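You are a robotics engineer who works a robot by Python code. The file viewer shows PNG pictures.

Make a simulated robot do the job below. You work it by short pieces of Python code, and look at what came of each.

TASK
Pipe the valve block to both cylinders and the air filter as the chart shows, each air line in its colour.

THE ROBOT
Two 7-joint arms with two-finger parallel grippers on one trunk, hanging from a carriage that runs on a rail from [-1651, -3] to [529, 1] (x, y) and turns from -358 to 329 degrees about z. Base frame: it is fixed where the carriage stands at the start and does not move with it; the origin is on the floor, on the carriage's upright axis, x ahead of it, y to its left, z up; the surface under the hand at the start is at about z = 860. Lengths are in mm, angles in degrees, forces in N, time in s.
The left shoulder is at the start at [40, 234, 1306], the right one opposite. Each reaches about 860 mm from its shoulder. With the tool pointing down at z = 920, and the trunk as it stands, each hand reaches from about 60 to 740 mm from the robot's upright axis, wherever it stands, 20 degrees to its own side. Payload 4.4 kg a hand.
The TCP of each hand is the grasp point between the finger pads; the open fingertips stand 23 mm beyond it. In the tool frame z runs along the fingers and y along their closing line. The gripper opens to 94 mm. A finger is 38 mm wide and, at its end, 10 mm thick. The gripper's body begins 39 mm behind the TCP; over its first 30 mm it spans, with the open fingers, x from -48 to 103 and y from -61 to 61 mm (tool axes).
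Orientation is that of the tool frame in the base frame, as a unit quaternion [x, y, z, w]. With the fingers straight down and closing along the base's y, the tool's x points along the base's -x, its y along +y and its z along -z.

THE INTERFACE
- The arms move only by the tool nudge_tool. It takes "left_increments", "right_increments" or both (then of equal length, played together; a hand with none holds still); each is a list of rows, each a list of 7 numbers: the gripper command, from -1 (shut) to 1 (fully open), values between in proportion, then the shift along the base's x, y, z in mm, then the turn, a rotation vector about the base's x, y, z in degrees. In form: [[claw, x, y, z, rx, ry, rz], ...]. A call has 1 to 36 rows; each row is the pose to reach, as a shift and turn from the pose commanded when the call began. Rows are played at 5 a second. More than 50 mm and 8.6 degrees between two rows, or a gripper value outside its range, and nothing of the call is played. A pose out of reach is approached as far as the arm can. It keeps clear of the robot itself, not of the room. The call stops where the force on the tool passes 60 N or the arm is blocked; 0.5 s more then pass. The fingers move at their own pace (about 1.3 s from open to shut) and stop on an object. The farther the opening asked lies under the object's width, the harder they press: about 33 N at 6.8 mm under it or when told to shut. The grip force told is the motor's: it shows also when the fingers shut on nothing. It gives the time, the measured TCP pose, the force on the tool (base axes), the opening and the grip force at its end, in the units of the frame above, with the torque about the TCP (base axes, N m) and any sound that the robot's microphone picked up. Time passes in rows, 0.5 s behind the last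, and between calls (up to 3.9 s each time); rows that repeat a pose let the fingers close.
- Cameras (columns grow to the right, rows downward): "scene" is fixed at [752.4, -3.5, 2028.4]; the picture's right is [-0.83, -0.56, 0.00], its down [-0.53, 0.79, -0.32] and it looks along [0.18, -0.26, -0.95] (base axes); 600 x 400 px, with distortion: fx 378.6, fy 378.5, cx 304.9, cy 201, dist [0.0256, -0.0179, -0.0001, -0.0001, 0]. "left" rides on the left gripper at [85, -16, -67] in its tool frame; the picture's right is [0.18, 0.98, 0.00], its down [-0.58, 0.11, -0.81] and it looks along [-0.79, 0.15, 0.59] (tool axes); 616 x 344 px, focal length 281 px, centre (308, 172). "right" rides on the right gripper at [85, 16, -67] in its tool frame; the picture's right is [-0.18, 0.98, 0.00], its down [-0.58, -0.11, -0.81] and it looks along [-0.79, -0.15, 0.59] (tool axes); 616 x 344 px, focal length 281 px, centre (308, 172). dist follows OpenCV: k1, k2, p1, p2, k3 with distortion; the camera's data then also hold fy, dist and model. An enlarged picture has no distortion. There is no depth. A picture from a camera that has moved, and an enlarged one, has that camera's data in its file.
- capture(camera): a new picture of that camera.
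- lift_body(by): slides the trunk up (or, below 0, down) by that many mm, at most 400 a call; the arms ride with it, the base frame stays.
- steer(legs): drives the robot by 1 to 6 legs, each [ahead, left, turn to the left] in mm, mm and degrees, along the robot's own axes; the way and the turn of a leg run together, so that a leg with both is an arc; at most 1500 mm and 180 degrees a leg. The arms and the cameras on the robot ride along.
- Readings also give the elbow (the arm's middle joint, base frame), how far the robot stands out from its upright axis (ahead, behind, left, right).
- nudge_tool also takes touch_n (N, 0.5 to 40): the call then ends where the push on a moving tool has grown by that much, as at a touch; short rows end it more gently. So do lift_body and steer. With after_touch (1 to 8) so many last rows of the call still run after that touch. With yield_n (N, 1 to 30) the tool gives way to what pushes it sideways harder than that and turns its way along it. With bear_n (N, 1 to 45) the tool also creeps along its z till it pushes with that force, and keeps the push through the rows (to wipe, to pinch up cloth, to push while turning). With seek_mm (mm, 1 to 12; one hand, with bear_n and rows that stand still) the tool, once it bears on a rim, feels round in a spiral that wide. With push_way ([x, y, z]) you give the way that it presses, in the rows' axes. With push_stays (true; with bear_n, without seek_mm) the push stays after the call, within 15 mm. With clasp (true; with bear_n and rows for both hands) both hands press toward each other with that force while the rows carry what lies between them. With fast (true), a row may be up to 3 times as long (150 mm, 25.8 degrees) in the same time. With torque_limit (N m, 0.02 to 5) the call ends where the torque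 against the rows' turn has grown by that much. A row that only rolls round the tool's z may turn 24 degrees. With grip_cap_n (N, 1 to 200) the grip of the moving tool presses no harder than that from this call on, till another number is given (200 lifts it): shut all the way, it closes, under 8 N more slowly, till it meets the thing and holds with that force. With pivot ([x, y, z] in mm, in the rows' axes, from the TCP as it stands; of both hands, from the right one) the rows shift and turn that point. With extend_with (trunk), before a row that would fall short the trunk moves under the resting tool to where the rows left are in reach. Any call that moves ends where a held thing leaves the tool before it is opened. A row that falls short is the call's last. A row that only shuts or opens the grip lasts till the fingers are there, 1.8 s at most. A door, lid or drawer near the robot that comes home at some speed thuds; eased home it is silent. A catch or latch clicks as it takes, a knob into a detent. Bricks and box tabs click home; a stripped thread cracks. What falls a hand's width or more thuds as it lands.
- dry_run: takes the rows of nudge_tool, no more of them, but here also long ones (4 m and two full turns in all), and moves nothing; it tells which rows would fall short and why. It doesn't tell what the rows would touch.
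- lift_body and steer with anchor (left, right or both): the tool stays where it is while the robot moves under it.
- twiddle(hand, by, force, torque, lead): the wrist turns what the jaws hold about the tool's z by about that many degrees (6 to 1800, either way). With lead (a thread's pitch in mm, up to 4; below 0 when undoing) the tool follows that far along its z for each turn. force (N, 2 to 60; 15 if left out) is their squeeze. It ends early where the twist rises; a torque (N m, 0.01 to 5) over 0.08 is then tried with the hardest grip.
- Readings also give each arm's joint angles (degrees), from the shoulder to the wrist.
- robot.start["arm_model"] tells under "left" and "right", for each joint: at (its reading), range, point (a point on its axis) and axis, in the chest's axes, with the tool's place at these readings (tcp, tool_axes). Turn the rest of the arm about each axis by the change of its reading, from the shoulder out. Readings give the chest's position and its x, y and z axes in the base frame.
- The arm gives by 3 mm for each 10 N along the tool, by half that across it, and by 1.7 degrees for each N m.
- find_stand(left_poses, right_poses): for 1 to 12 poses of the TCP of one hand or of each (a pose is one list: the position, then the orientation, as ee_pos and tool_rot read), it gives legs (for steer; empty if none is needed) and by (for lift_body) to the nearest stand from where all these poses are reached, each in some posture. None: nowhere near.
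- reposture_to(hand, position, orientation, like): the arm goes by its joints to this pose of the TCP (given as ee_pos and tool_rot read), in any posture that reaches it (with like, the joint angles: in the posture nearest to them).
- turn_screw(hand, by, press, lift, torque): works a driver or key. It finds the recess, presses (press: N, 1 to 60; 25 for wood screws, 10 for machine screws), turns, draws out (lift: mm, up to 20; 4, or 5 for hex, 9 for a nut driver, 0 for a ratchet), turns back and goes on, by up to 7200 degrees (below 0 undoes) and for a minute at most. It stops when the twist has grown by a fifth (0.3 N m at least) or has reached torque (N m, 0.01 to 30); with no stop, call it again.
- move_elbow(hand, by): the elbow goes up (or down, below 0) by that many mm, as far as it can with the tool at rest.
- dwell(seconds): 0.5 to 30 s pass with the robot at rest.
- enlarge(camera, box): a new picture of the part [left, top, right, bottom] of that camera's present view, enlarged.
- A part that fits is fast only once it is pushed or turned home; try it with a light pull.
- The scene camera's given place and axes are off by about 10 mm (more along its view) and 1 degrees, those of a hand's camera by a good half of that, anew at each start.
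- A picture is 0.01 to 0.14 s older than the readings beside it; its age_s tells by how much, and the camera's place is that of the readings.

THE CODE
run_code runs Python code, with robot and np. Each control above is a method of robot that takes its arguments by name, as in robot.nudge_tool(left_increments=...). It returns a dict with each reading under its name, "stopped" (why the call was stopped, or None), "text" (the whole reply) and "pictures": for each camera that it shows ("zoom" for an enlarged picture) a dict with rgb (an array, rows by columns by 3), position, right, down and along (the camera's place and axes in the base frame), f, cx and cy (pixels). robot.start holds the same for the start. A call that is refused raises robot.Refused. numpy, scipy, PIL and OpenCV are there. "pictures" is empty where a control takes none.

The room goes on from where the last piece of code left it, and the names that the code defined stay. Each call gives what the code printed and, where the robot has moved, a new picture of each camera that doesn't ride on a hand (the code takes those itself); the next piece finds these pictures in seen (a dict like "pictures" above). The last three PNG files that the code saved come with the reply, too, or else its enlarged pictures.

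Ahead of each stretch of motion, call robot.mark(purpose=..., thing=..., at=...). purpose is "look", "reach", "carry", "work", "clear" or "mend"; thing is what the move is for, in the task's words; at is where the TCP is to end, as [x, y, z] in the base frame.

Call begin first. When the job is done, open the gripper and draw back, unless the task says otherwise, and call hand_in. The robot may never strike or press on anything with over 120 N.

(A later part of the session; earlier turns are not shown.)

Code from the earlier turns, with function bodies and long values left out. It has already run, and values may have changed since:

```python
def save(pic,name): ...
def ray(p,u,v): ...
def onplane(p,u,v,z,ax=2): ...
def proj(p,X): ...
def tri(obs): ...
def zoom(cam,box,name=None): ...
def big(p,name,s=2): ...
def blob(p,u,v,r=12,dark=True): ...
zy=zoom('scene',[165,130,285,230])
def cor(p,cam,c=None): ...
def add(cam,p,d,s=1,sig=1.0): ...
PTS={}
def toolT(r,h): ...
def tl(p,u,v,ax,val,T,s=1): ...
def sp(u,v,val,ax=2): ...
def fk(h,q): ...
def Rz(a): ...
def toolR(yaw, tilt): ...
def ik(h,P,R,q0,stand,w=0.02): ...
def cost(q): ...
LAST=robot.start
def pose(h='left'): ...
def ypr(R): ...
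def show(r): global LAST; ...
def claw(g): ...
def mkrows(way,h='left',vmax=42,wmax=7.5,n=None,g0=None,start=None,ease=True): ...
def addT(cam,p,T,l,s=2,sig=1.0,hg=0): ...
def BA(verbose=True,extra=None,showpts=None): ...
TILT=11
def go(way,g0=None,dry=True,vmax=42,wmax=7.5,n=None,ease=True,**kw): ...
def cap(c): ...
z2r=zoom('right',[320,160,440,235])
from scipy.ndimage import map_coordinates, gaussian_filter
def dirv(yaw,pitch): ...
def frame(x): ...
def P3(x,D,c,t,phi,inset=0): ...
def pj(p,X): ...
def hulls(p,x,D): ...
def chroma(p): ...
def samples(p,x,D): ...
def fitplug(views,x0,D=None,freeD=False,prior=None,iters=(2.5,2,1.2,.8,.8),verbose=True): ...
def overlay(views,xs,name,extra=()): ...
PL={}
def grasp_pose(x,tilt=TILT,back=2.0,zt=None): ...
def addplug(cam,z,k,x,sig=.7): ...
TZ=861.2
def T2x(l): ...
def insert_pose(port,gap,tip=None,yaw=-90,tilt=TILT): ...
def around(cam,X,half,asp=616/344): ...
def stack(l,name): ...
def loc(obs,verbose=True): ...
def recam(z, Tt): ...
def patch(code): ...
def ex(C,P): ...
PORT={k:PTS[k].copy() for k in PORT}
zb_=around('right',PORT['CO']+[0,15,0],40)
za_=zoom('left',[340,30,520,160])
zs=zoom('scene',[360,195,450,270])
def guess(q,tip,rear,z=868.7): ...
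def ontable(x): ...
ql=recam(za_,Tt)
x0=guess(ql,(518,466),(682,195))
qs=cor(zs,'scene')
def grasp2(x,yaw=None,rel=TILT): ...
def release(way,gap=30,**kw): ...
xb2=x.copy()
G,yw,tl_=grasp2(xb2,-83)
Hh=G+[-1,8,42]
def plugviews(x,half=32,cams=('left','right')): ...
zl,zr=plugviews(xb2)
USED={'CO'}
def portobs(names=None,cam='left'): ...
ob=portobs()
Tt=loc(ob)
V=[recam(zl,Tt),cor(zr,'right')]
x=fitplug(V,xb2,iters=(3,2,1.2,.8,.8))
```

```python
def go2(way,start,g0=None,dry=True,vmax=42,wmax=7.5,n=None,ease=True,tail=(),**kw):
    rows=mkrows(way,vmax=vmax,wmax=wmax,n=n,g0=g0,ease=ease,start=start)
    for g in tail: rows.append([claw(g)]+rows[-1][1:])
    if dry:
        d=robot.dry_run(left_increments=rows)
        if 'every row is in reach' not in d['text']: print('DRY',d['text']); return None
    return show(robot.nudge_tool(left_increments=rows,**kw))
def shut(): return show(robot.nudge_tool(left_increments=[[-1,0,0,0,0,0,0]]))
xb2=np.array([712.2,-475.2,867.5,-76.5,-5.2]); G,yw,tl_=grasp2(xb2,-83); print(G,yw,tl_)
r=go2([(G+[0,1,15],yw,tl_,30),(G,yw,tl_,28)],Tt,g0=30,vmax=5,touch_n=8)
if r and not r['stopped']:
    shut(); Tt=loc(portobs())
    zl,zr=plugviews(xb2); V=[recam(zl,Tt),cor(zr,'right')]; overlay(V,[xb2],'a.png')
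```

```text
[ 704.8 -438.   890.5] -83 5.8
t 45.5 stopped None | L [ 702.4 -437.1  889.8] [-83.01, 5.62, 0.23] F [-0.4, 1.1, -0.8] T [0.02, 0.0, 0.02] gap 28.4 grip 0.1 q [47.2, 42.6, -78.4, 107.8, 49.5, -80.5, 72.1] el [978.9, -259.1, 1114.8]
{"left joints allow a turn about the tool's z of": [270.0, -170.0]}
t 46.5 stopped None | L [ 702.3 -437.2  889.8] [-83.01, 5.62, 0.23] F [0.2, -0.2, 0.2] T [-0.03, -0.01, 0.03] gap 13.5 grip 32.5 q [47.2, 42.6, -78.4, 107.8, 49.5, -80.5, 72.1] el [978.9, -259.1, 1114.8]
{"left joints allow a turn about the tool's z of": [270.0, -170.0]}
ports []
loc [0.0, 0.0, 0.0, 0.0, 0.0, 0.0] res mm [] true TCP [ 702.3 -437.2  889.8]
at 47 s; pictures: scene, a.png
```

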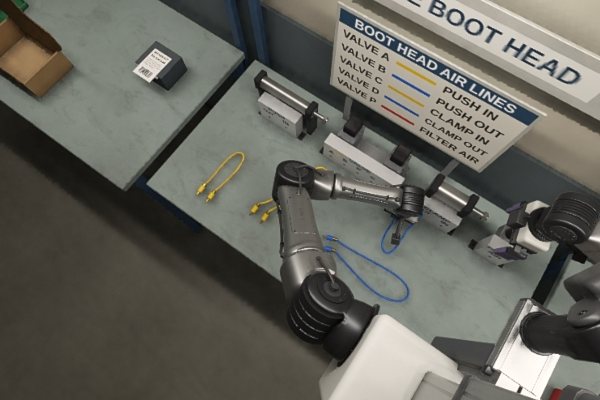

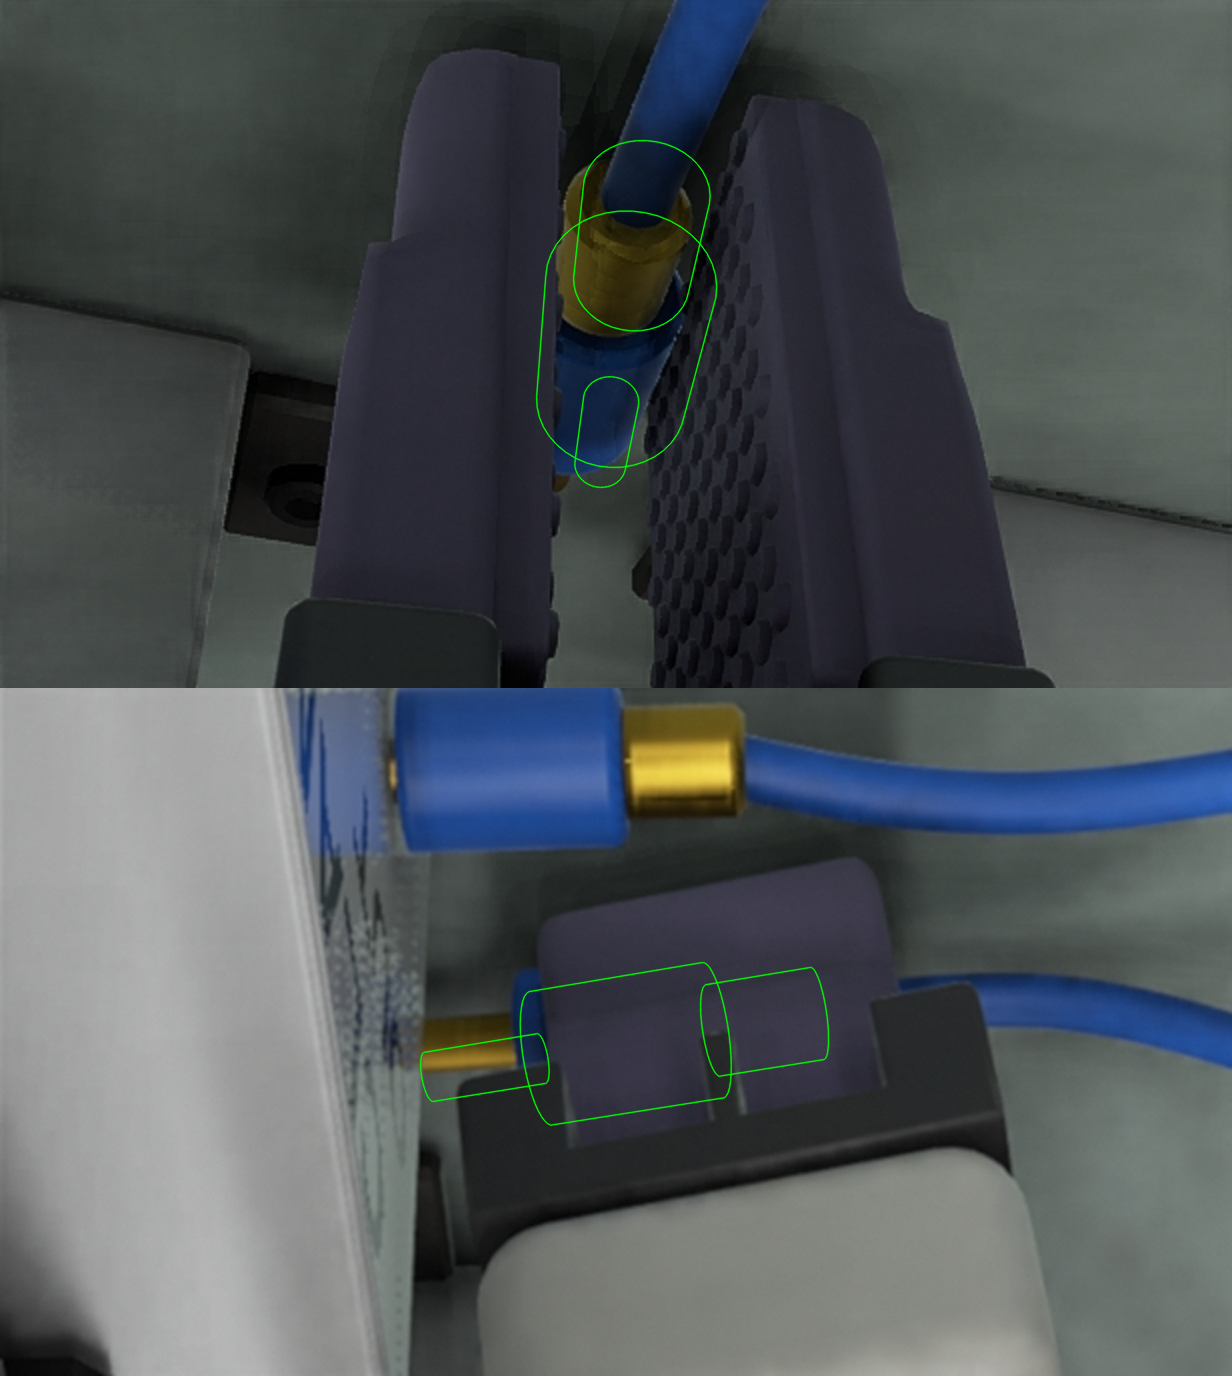

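```python
tipT=np.array([-36.8,0,27.0])
def pininfo(port,zr,Tt,name='a.png',zl=None):
    """fit the pin's outline in the side camera; the plug is held in the plane tool y=0"""
    q=cor(zr,'right'); tip=Tt[0]+Tt[1]@tipT; x0=np.r_[tip,ypr(Tt[1])[0],ypr(Tt[1])[1]-TILT]
    return x0
Pp=insert_pose('D',12); print(Pp)
robot.mark(purpose='carry',thing='short blue air line, second plug',at=Pp.tolist())
r=go2([((706,-416,910),-87,9,0),((745,-410,921),-90,TILT,0),(Pp,-90,TILT,0)],(np.array([704.6,-438,890]),pose()[1]),vmax=18)
def check(port):
    global Tt,zl,zr,ql,qr
    Tt=loc(portobs()); zl=around('left',PORT[port]+[0,20,0],28); zr=around('right',PORT[port]+[0,18,0],30)
    ql,qr=recam(zl,Tt),cor(zr,'right'); y,t,_=ypr(Tt[1]); x0=np.r_[Tt[0]+Tt[1]@tipT,y,t-TILT]
    print('model tip - port',x0[:3]-PORT[port],'yaw,tilt',round(y,1),round(t,1)); overlay([ql,qr],[x0],'a.png',extra=[PORT[port]]); return x0
x0=check('D')
```

```text
[ 776.4 -417.7  921.3]
t 48.5 stopped None | L [ 773.5 -417.9  920.8] [-89.85, 10.71, -0.18] F [-0.9, 0.4, -1.2] T [-0.04, 0.05, 0.04] gap 13.5 grip 33.0 q [46.4, 56.2, -77.3, 117.4, 48.2, -74.7, 63.6] el [1038.6, -214.4, 1154.4]
{"left joints allow a turn about the tool's z of": [260.0, -190.0]}
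ports ['A', 'B', 'P']
loc [1.15, 0.13, -0.27, 0.0, 0.0, -0.03] res mm [-0.03, 0.04, -0.01, -0.06, 0.07, 0.01] true TCP [ 774.7 -417.8  920.5]
model tip - port [-1.7 12.  -1. ] yaw,tilt -89.9 10.7
at 53 s; pictures: scene, a.png
```

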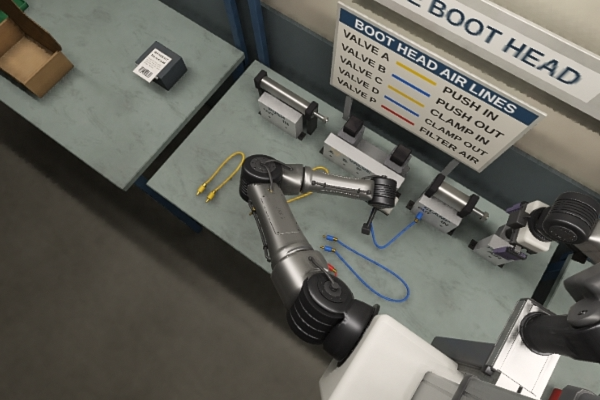

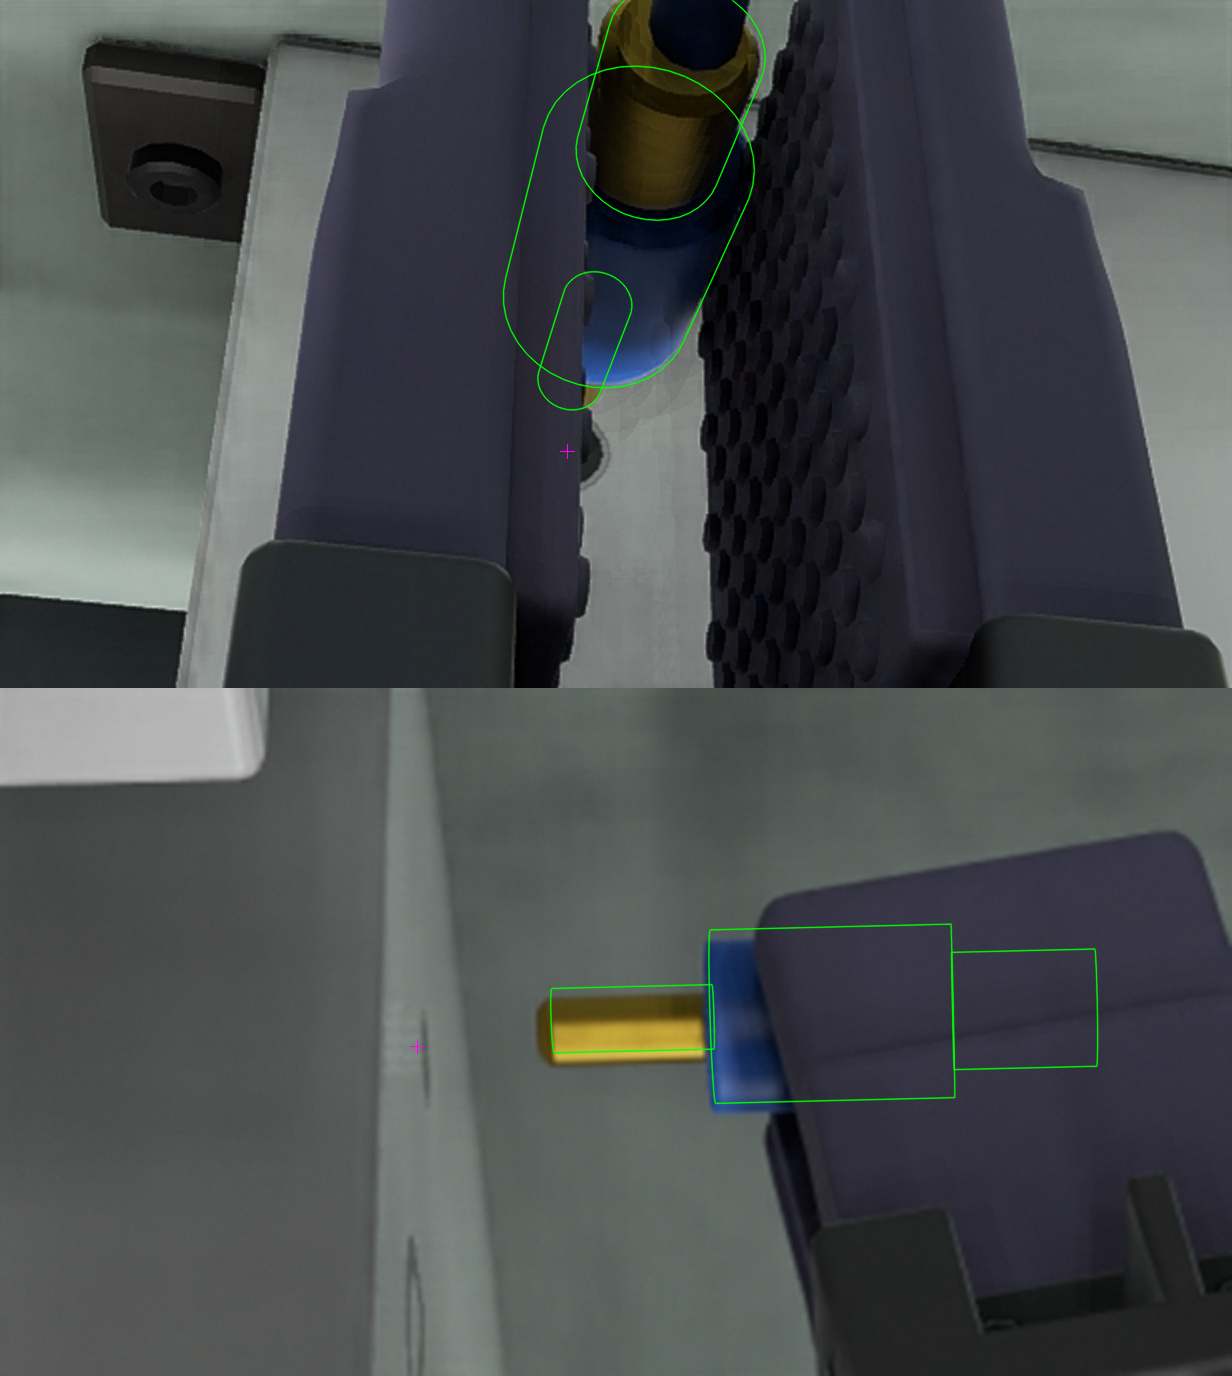

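```python
def plug_in(port,dx,dz,gap,thing,rot=(0,0,0)):
    p0=pose()[0]; robot.mark(purpose='work',thing=thing,at=(p0+[dx,-gap-14,dz]).tolist())
    ys=[gap*.3,gap*.6]+list(np.arange(gap-1.5,gap+14.6,2.6))
    r=show(robot.nudge_tool(left_increments=[[-1,dx,-float(y),dz,*rot] for y in ys],touch_n=12))
    heard=str(r.get('heard','')); went=p0[1]-pose()[0][1]; print('went',went,'of',gap+14)
    if went<gap+4.5: print('NOT IN'); return False
    F=np.array(r['left_ft_force'])
    if 'snap' not in heard:
        r=show(robot.nudge_tool(left_increments=[[-1,float(np.clip(F[0]*.15,-1,1)),0,float(np.clip(F[2]*.15,-1,1)),0,0,0]]*5,bear_n=20,push_way=[0,-1,0])); heard+=str(r.get('heard',''))
    if 'snap' not in heard: print('NO SNAP'); return False
    y1=loc(portobs(),False)[0][1]
    r=show(robot.nudge_tool(left_increments=[[-1,0,0,0,0,0,0]]*5,bear_n=6,push_way=[0,1,0]))
    global Tt
    Tt=loc(portobs()); print('gave by',Tt[0][1]-y1,'pull',r['left_ft_force']); USED.add(port); return True
ok=plug_in('D',1.7,1.1,10.3,'short blue air line into VALVE D')
zr=around('right',PORT['D']+[0,18,0],30); big(zr,'a.png')
```

```text
t 55.9 stopped stopped in row 8 (left hand): the force on the tool changed by as much as was asked; the commanded pose now lies on the row's line, as far along as the tool got | L [ 775.6 -431.2  921.3] [-89.69, 10.87, -0.19] F [0.4, 1.3, -0.9] T [0.0, -0.02, 0.13] gap 13.5 grip 32.8 q [47.8, 55.4, -77.7, 115.2, 49.2, -74.0, 62.6] el [1036.1, -220.5, 1156.0]
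{"left joints allow a turn about the tool's z of": [260.0, -190.0], 'stopped in row 8 (left hand)': "the force on the tool changed by as much as was asked; the commanded pose now lies on the row's line, as far along as the tool got"}
went 13.300000000000011 of 24.3
NOT IN
at 56 s; pictures: scene, a.png
```

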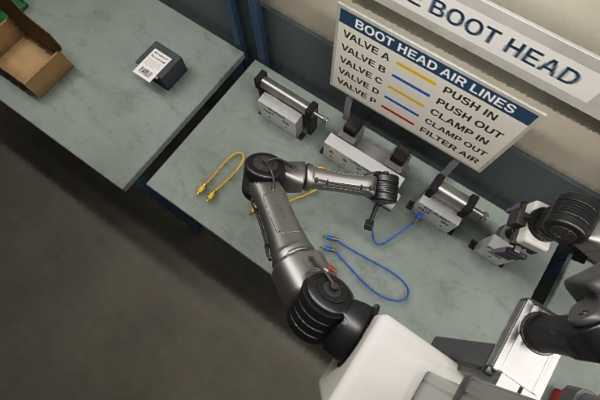

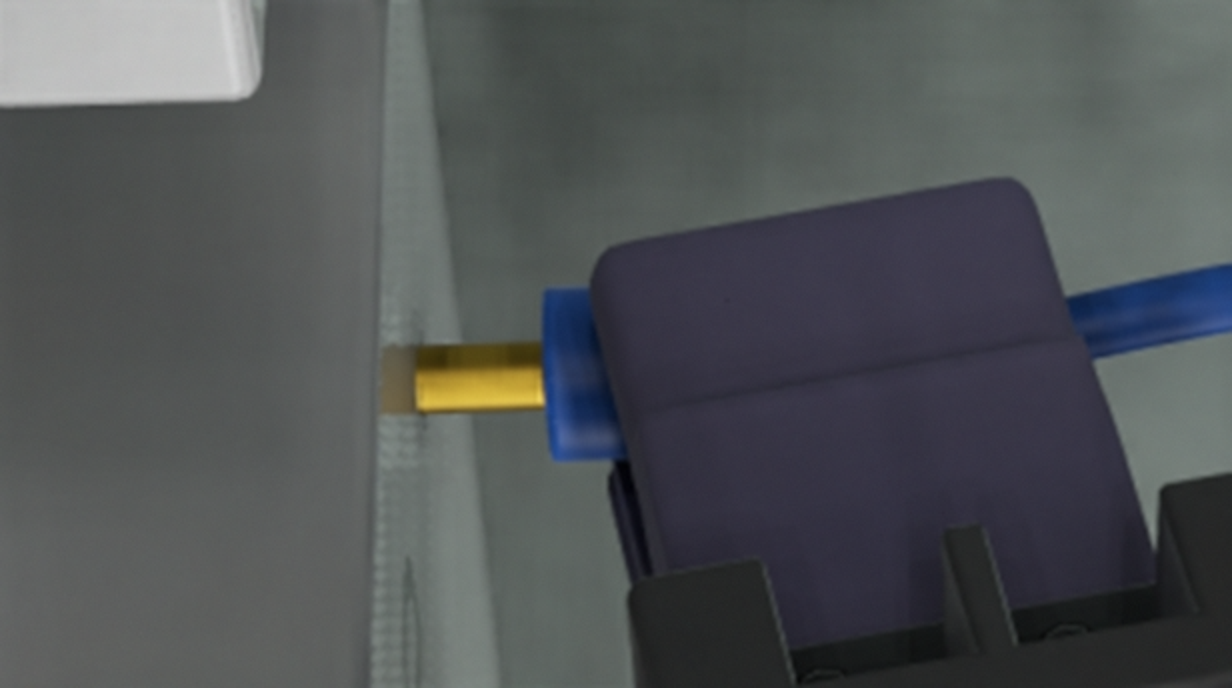

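```python
Tt=loc(portobs()); d=Tt[0]+Tt[1]@tipT-PORT['D']; print(d)
c=np.clip(-d,-1,1)*.8
r=show(robot.nudge_tool(left_increments=[[-1,float(c[0]),0,float(c[2]),0,0,0]]*7,bear_n=20,push_way=[0,-1,0])); print(r['left_mean force'])
Tt=loc(portobs()); zr=around('right',PORT['D']+[0,18,0],30); big(zr,'a.png')
```

```text
ports ['A', 'B', 'P']
loc [1.55, -0.13, -0.18, 0.0, 0.02, -0.05] res mm [-0.03, 0.02, -0.06, -0.04, 0.13, 0.03] true TCP [ 777.1 -431.3  921.1]
[ 0.8 -1.6 -0.3]
t 57.6 stopped None | L [ 775.6 -443.2  921.5] [-89.85, 10.31, -0.1] F [2.3, 13.4, 4.8] T [0.05, -0.04, 0.12] gap 13.5 grip 32.5 q [48.8, 54.1, -77.2, 112.6, 50.7, -74.3, 60.8] el [1031.2, -226.6, 1155.7]
{"left joints allow a turn about the tool's z of": [260.0, -190.0], 'heard': 'snap'}
[1.99, 10.1, 4.26]
ports ['B', 'P', 'C']
loc [0.67, -0.05, -1.69, 0.01, 0.08, -0.02] res mm [-0.05, -0.06, 0.02, 0.01, 0.05, 0.01] true TCP [ 776.3 -443.2  919.8]
at 58 s; pictures: scene, a.png
```

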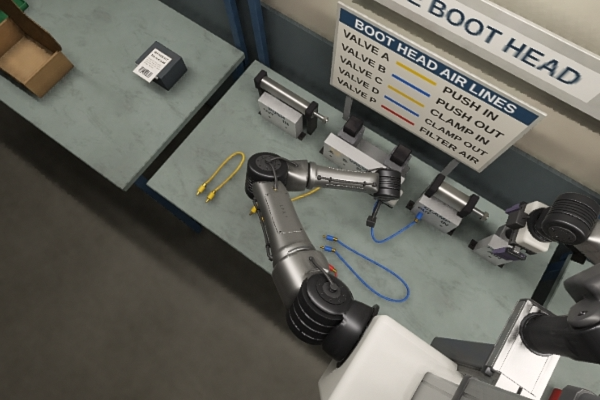

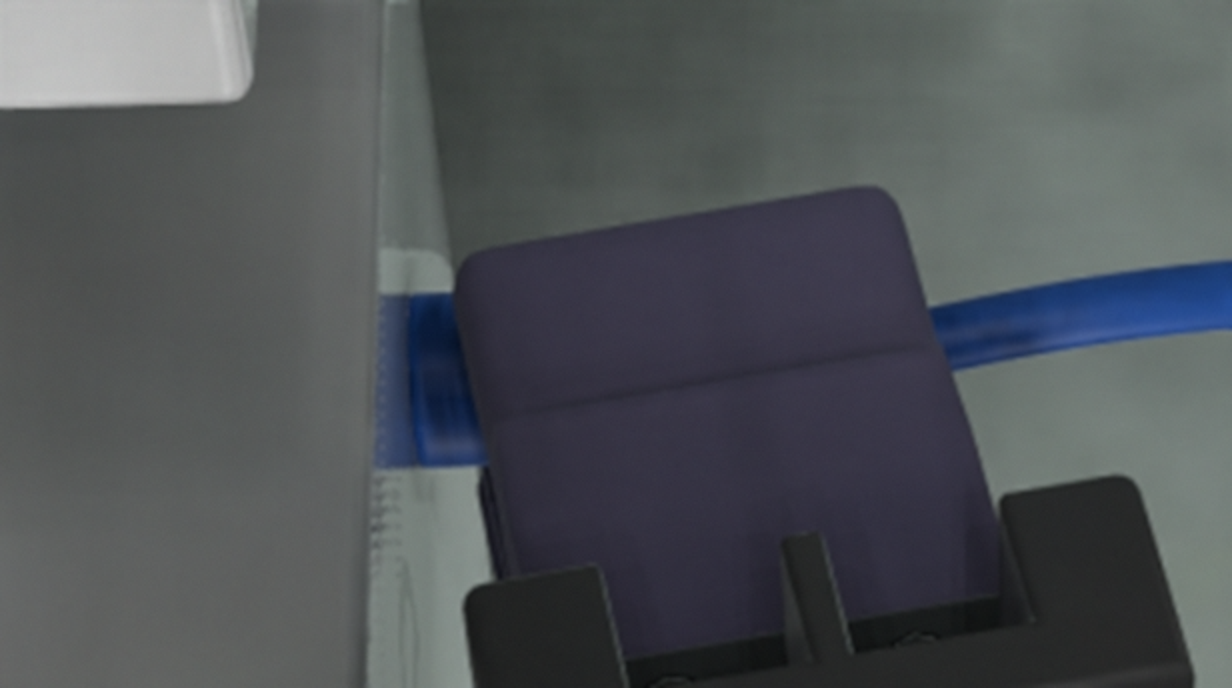

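```python
y1=Tt[0][1]
r=show(robot.nudge_tool(left_increments=[[-1,0,0,0,0,0,0]]*5,bear_n=6,push_way=[0,1,0])); USED.add('D')
Tt=loc(portobs()); print('gave',Tt[0][1]-y1)
zy2=zoom('right',[375,150,425,185])
V=[cor(zy,'scene'),cor(z2r,'right')]
for k in('yL1','yL2'): PL[k]=fitplug(V,[*PTS[k+'tip'],88,-10],iters=(4,3,2,1.2,.8,.8))
overlay(V,[PL['yL1'],PL['yL2']],'a.png')
for k in('yL1','yL2'):
    G,yw,tl_=grasp2(PL[k]); print(k,G,yw,tl_)
    for Y in(yw,yw-360):
        rows=mkrows([((790,-425,970),-90 ,11,30),((940,-300,1020),(Y-90)/2,8,30),(G+[0,0,70],Y,tl_,30),(G,Y,tl_,30)],vmax=42,wmax=8)
        print(Y,len(rows),robot.dry_run(left_increments=rows)['text'])
```

```text
t 58.8 stopped None | L [ 776.3 -442.   921.5] [-89.45, 11.2, -0.22] F [1.5, -7.6, -2.6] T [-0.03, -0.09, 0.1] gap 13.5 grip 33.2 q [48.0, 54.6, -77.1, 113.5, 49.5, -73.9, 61.7] el [1030.9, -220.6, 1155.5]
{"left joints allow a turn about the tool's z of": [260.0, -190.0]}
ports ['B', 'P', 'C']
loc [2.08, -0.57, -0.56, 0.0, 0.04, -0.06] res mm [-0.08, -0.02, 0.02, 0.01, 0.1, 0.01] true TCP [ 778.4 -442.6  920.9]
gave 0.6722210106610191
plug [1089.7 -164.3  864.9   83.6  -15. ] n [47, 41] rms 0.75 sleeve z 871.3 
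plug [1044.6 -162.6  864.    87.7  -18.4] n [47, 42] rms 0.87 sleeve z 871.7 
yL1 [1086.  -197.6  894.1] 83.57770328468806 -4.034678308260633
83.57770328468806 28 every row is in reach
-276.422296715312 29 every row is in reach
yL2 [1043.3 -194.3  895. ] 87.68435610093054 -7.402038774460447
87.68435610093054 28 every row is in reach
-272.31564389906947 29 every row is in reach
at 59 s; pictures: scene, a.png
```

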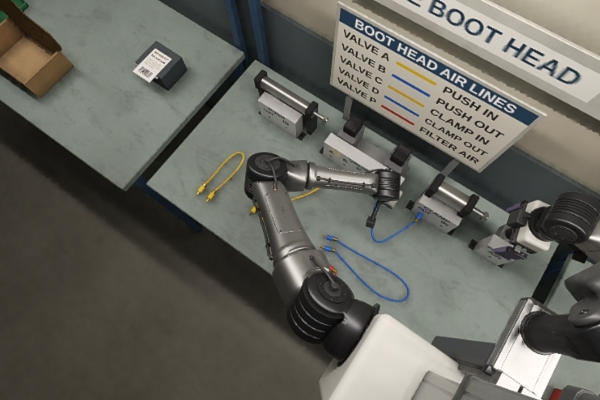

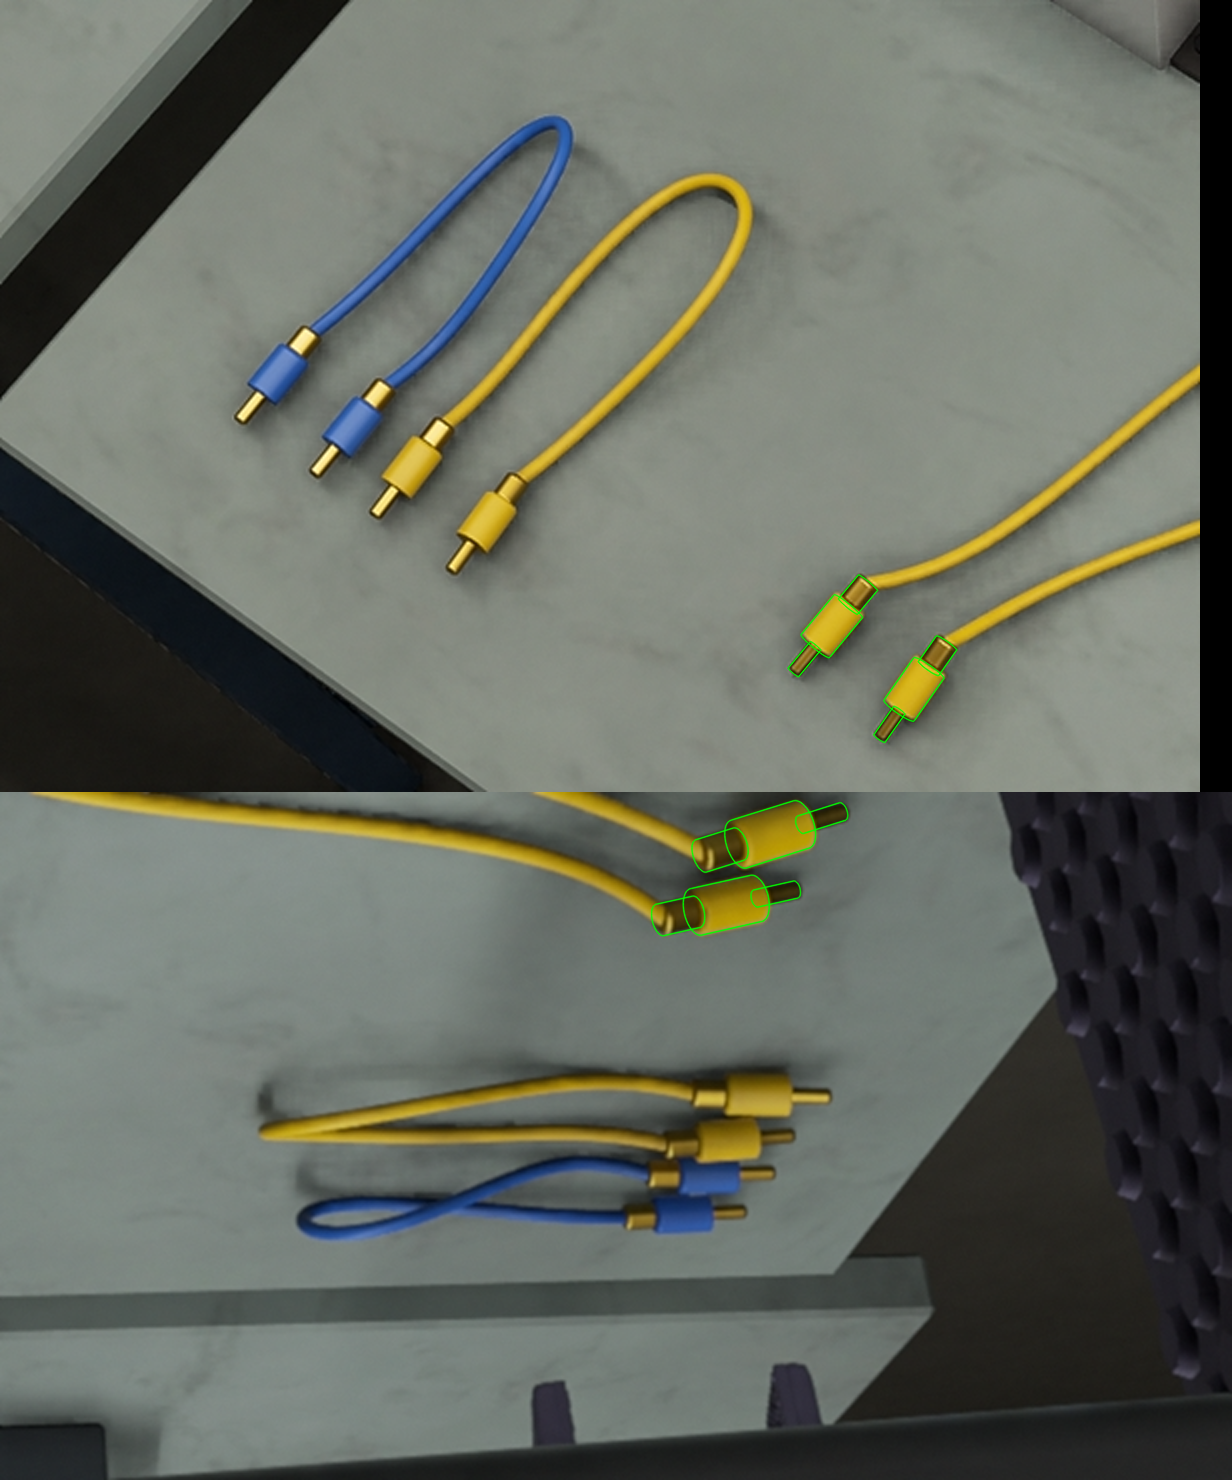

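```python
G,yw,tl_=grasp2(PL['yL1']); st=(512,-90,1309)
for Y in(yw,yw-360):
    q=np.array(LAST['left_joint angles'])
    for P,y,t in[((850,-380,1000),-90+(Y+90)*.2,9),((940,-300,1020),-90+(Y+90)*.5,5),((1040,-230,1000),-90+(Y+90)*.8,0),(G+[0,0,50],Y,tl_),(G,Y,tl_)]:
        q,e,el=ik('left',P,toolR(y,t),q,st)
    print(round(Y),q,round(e,1),el)
```

```text
84 [-58.8 121.9 -32.3 111.1 126.8  11.  163. ] 0.0 [1073.2 -210.8 1381.4]
-276 [  35.4   99.8  -94.6  111.1   69.   -29.  -163.3] 0.0 [1120.7  -18.8 1334.5]
at 59 s; pictures: none, as the robot has not moved
```

```python
G,yw,tl_=grasp2(PL['yL1']); yw-=360
Hh=G-toolR(yw,tl_)[:,2]*42
robot.mark(purpose='clear',thing='short blue air line',at=[780,-428,955])
rows=[[claw(30),0,0,0,0,0,0]]+mkrows([((779,-432,952),-90,11,30),((900,-330,1000),-165,6,30),((1040,-225,985),-250,0,30),(Hh,yw,tl_,30)],g0=30,wmax=8)
print(len(rows),robot.dry_run(left_increments=rows)['text'])
robot.mark(purpose='reach',thing='long yellow air line',at=G.tolist())
r=show(robot.nudge_tool(left_increments=rows))
def hoverfit(x0,cams=('left','right'),name='a.png',useports=True):
    global Tt,V
    ob=portobs() if useports else []; Tt=loc(ob) if len(ob)>=2 else pose()
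    zs=plugviews(x0,cams=cams); V=[recam(z,Tt) if c=='left' else cor(z,c) for z,c in zip(zs,cams)]
    x=fitplug(V[:1],x0,prior=lambda x:ontable(x)+[(x[4]-x0[4])/2.],iters=(5,4,3,2,1.2,.8,.8)); overlay(V,[x],name); return x
x=hoverfit(PL['yL1'])
```

```text
28 every row is in reach
t 66.2 stopped None | L [1083.6 -189.3  936.2] [83.19, -4.29, -0.17] F [-0.2, 0.6, -0.5] T [-0.03, 0.01, 0.06] gap 29.5 grip 0.1 q [39.0, 105.9, -94.2, 116.5, 72.2, -32.5, -167.2] el [1111.7, 9.6, 1361.4]
{"left joints allow a turn about the tool's z of": [0.0, -350.0]}
ports []
plug [1090.9 -165.7  865.6   84.   -14.7] n [37] rms 0.52 sleeve z 871.8
at 66 s; pictures: scene, a.png
```

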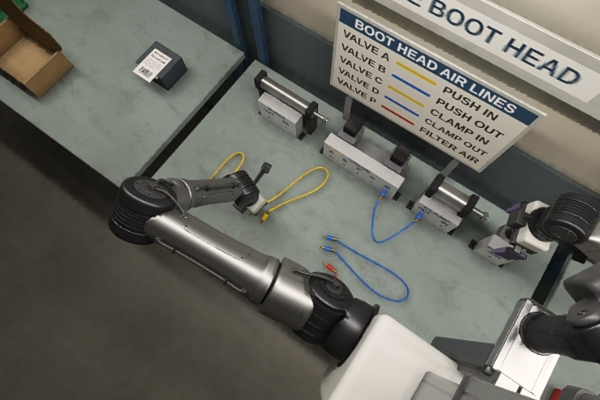

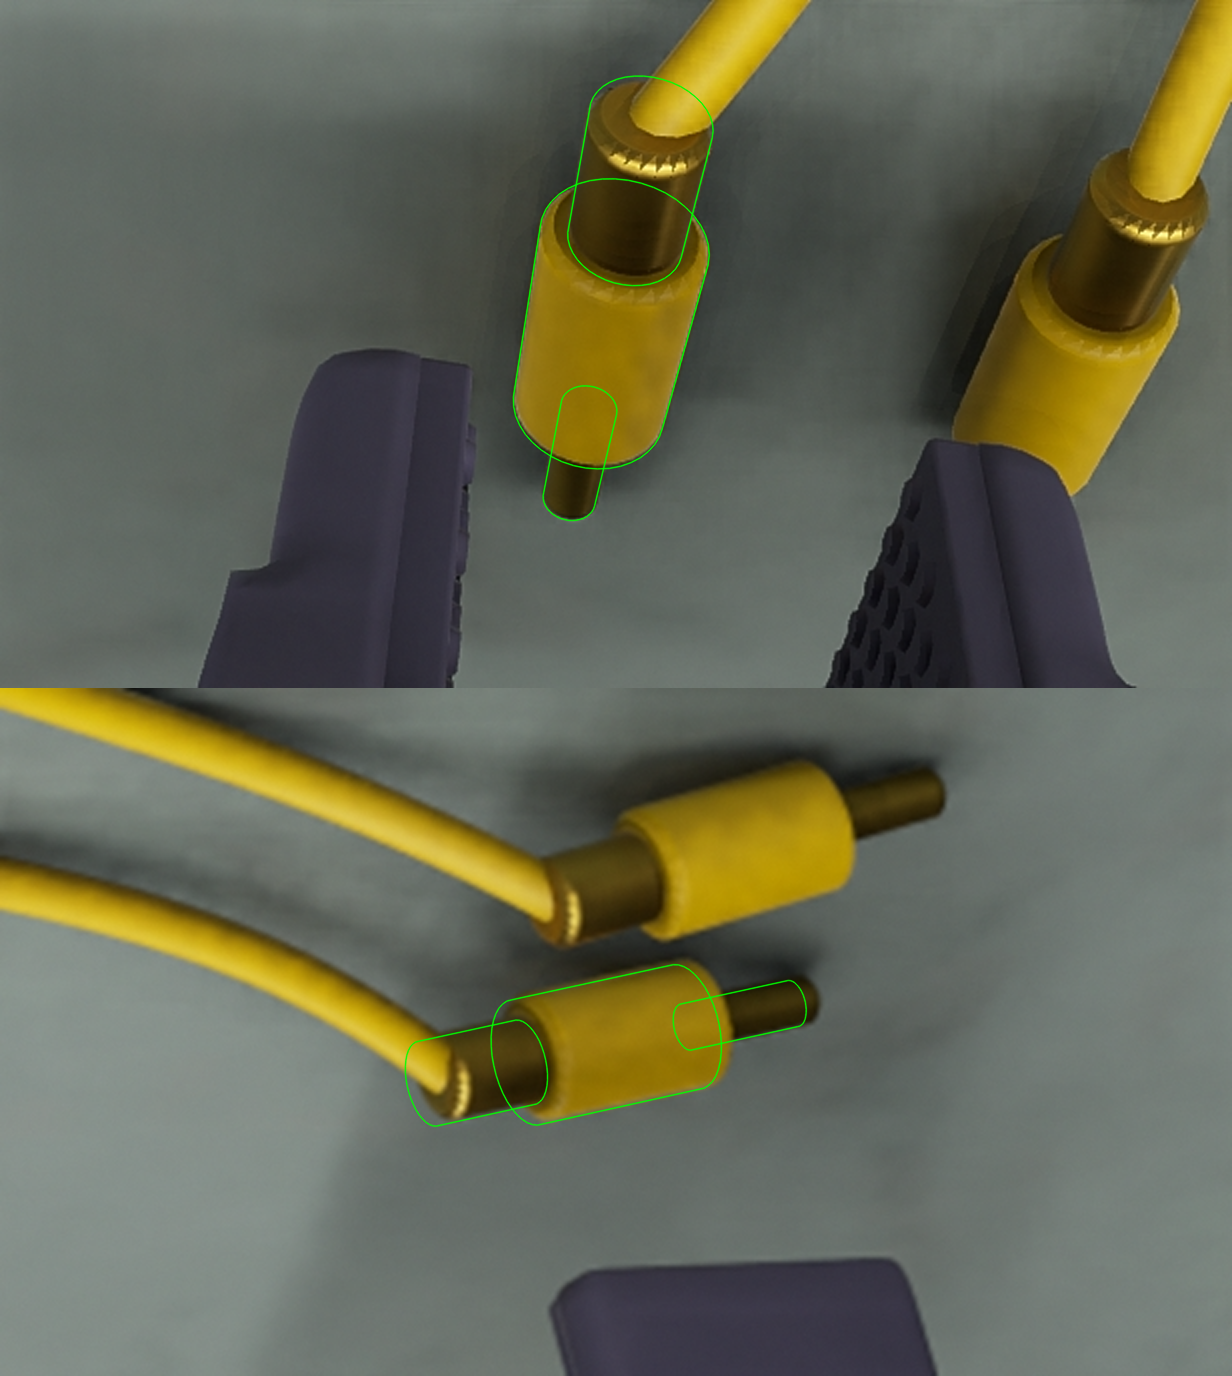

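```python
def take(x,yaw=None,gap=28):
    global Tt,GR
    G,yw,tl_=grasp2(x,yaw); y0=ypr(Tt[1])[0]; yw=y0+(yw-y0+180)%360-180; print('grasp',G,round(yw,1),round(tl_,1)); GR=(G,yw,tl_)
    r=go2([(G-toolR(yw,tl_)[:,2]*15,yw,tl_,30),(G,yw,tl_,gap)],Tt,g0=30,vmax=5,touch_n=8)
    if r and not r['stopped']: shut()
    zl,zr=plugviews(x); overlay([cor(zl,'left'),cor(zr,'right')],[x],'a.png'); return r
r=take(x)
```

```text
grasp [1087.4 -199.3  894.5] 84.0 -3.7
t 69.0 stopped None | L [1088.4 -200.6  893.8] [83.91, -3.82, 0.04] F [-0.9, 0.2, 0.0] T [0.0, 0.03, 0.04] gap 28.2 grip 0.0 q [37.4, 99.5, -95.5, 110.4, 70.8, -30.0, -165.0] el [1118.8, -17.8, 1333.3]
{"left joints allow a turn about the tool's z of": [10.0, -340.0]}
t 69.6 stopped None | L [1088.1 -200.7  893.9] [83.91, -3.9, 0.12] F [-0.5, 0.2, 0.8] T [0.0, 0.01, -0.04] gap 13.4 grip 32.9 q [37.4, 99.6, -95.5, 110.4, 70.8, -30.0, -165.0] el [1118.8, -17.8, 1333.3]
{"left joints allow a turn about the tool's z of": [10.0, -340.0]}
at 70 s; pictures: scene, a.png
```

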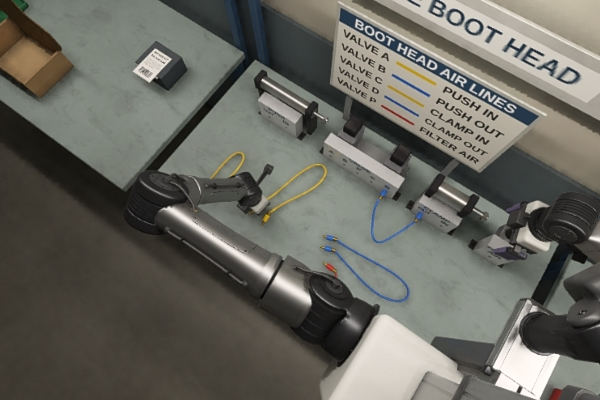

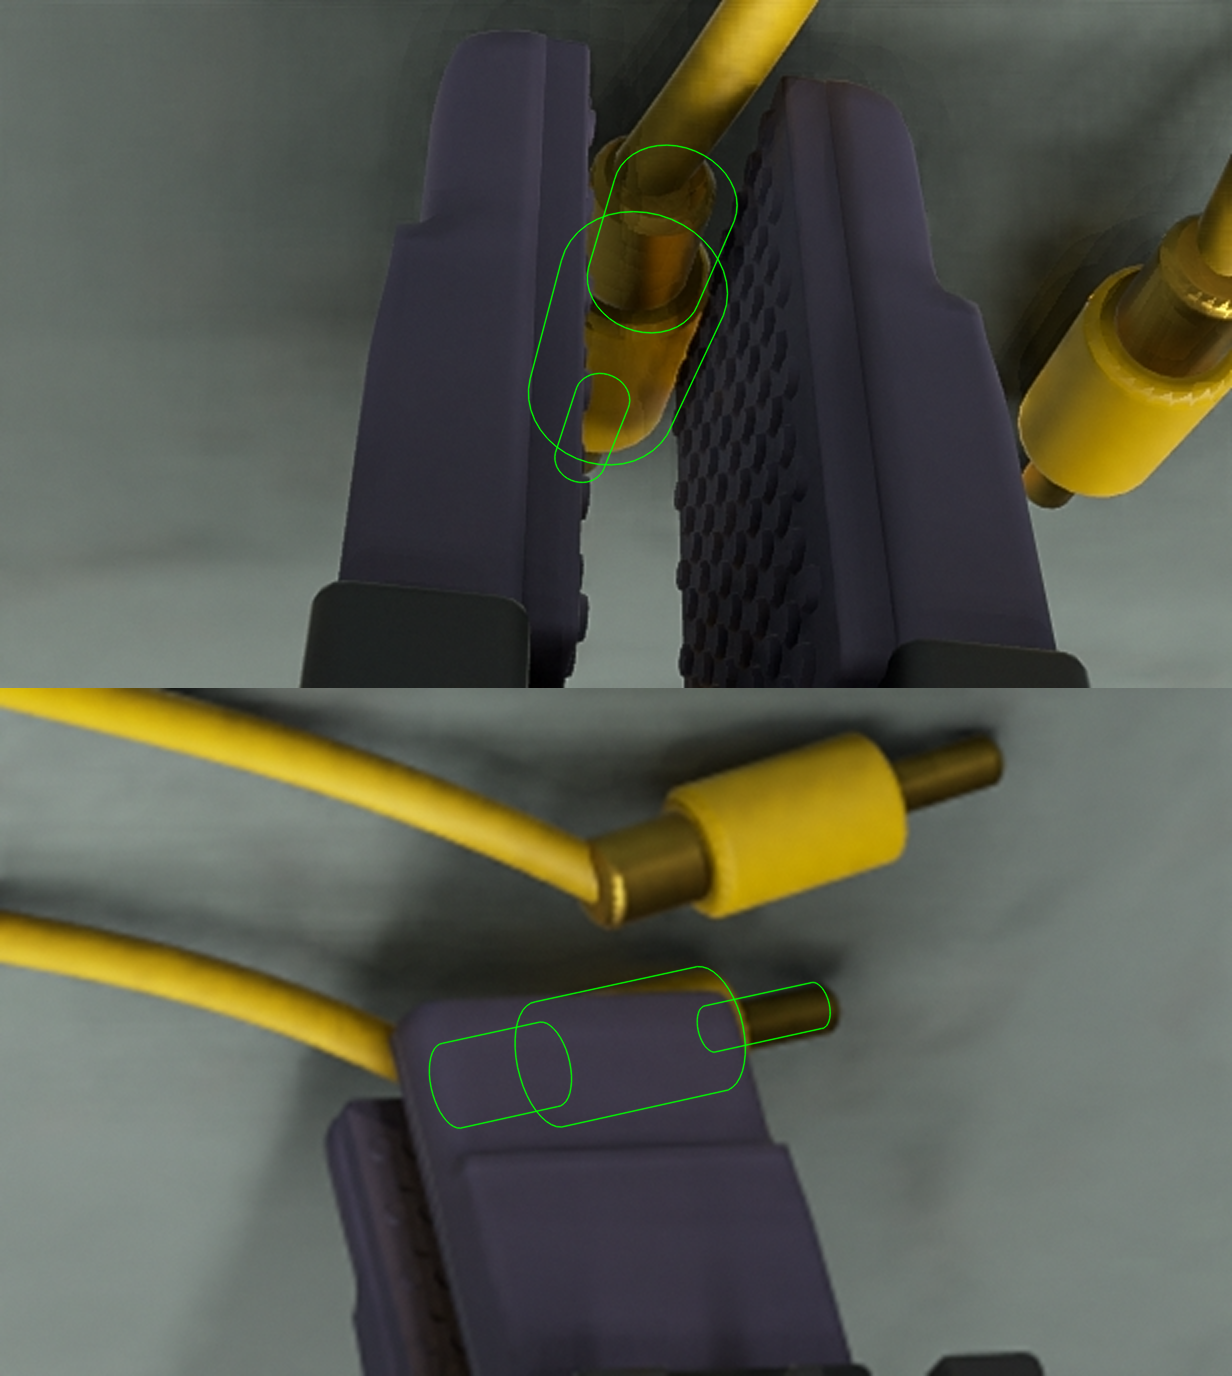

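```python
way=[((1075,-210,1000),95,0,0),((1030,-235,1170),135,5,0),((975,-275,1270),200,9,0),((920,-310,1285),270,TILT,0)]
robot.mark(purpose='carry',thing='long yellow air line',at=[920,-310,1285])
r=go(way,vmax=32,wmax=7.5)
zs=zoom('scene',[240,130,400,270]); big(zs,'a.png'); R_=cap('right'); big(R_,'b.png')
```

```text
DRY left hand would fall short: row 29, 30 (row 29: joint 6, 7 at its end (1 is at the shoulder); short by 2.0 mm and 141.0 degrees; another posture of the arm reaches the last pose; with extend_with the robot looks for a place from which the rows are in reach)
at 70 s; pictures: scene, a.png, b.png
```

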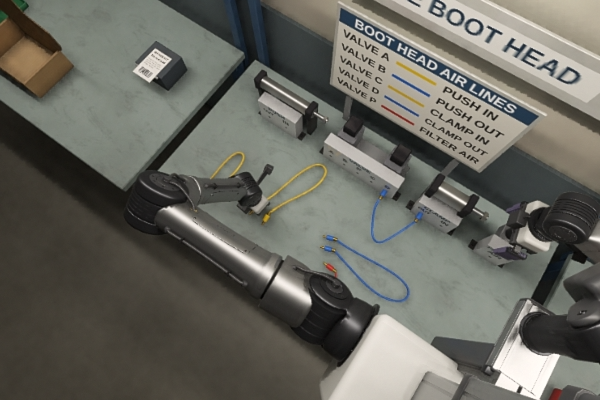

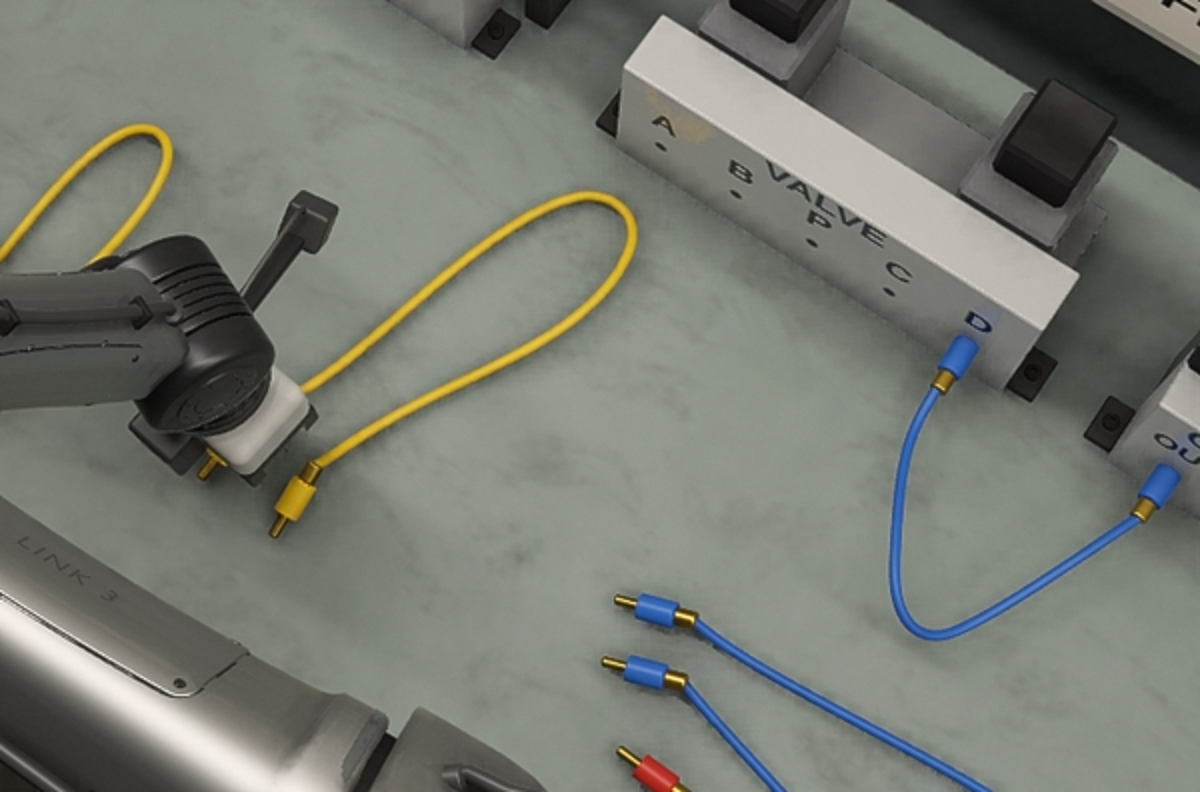

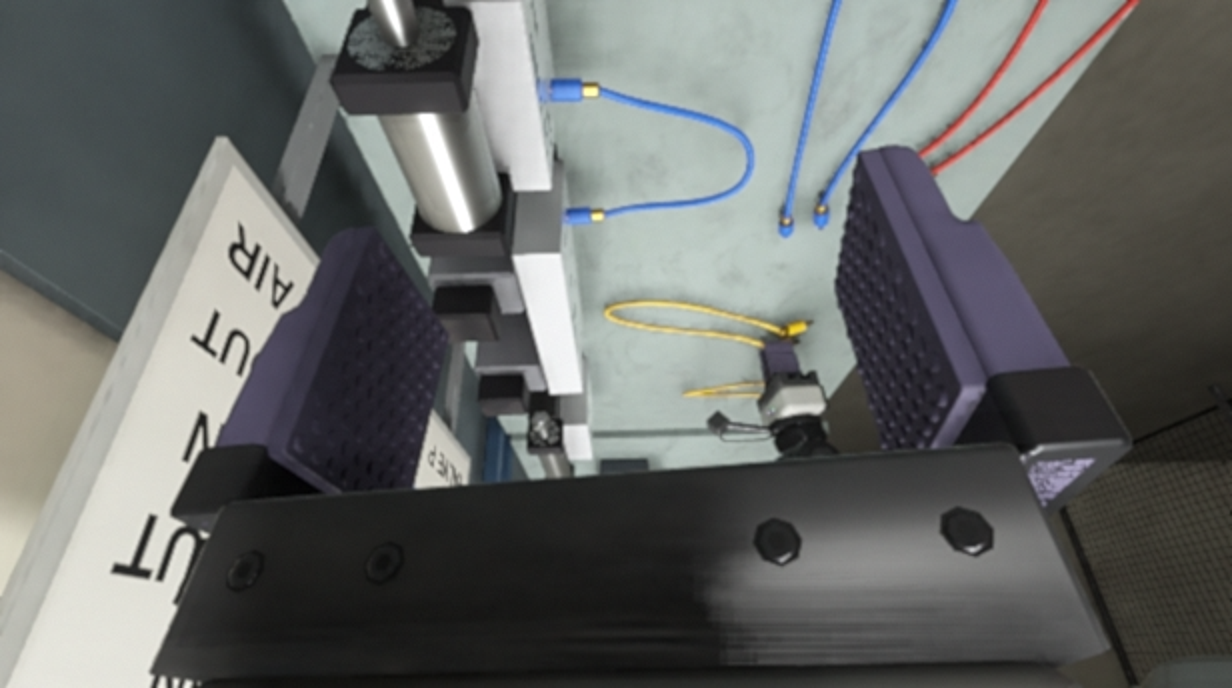

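```python
way=[((1075,-210,1000),95,0,0),((1030,-235,1170),135,5,0),((975,-275,1265),200,9,0),((925,-315,1275),260,TILT,0)]
robot.mark(purpose='carry',thing='long yellow air line',at=[925,-315,1275])
r=go(way,vmax=32,wmax=7.5)
zs=zoom('scene',[240,130,400,270]); big(zs,'a.png'); R_=cap('right'); big(R_,'b.png')
```

```text
t 75.9 stopped None | L [ 924.7 -316.2 1274.4] [-100.05, 11.01, -0.25] F [-0.2, -0.1, -2.2] T [-0.04, 0.02, -0.04] gap 13.5 grip 33.3 q [23.0, 120.1, -15.6, 134.4, 112.9, -67.6, 22.4] el [1075.2, 3.4, 1487.6]
{"left joints allow a turn about the tool's z of": [200.0, -170.0]}
at 78 s; pictures: scene, a.png, b.png
```

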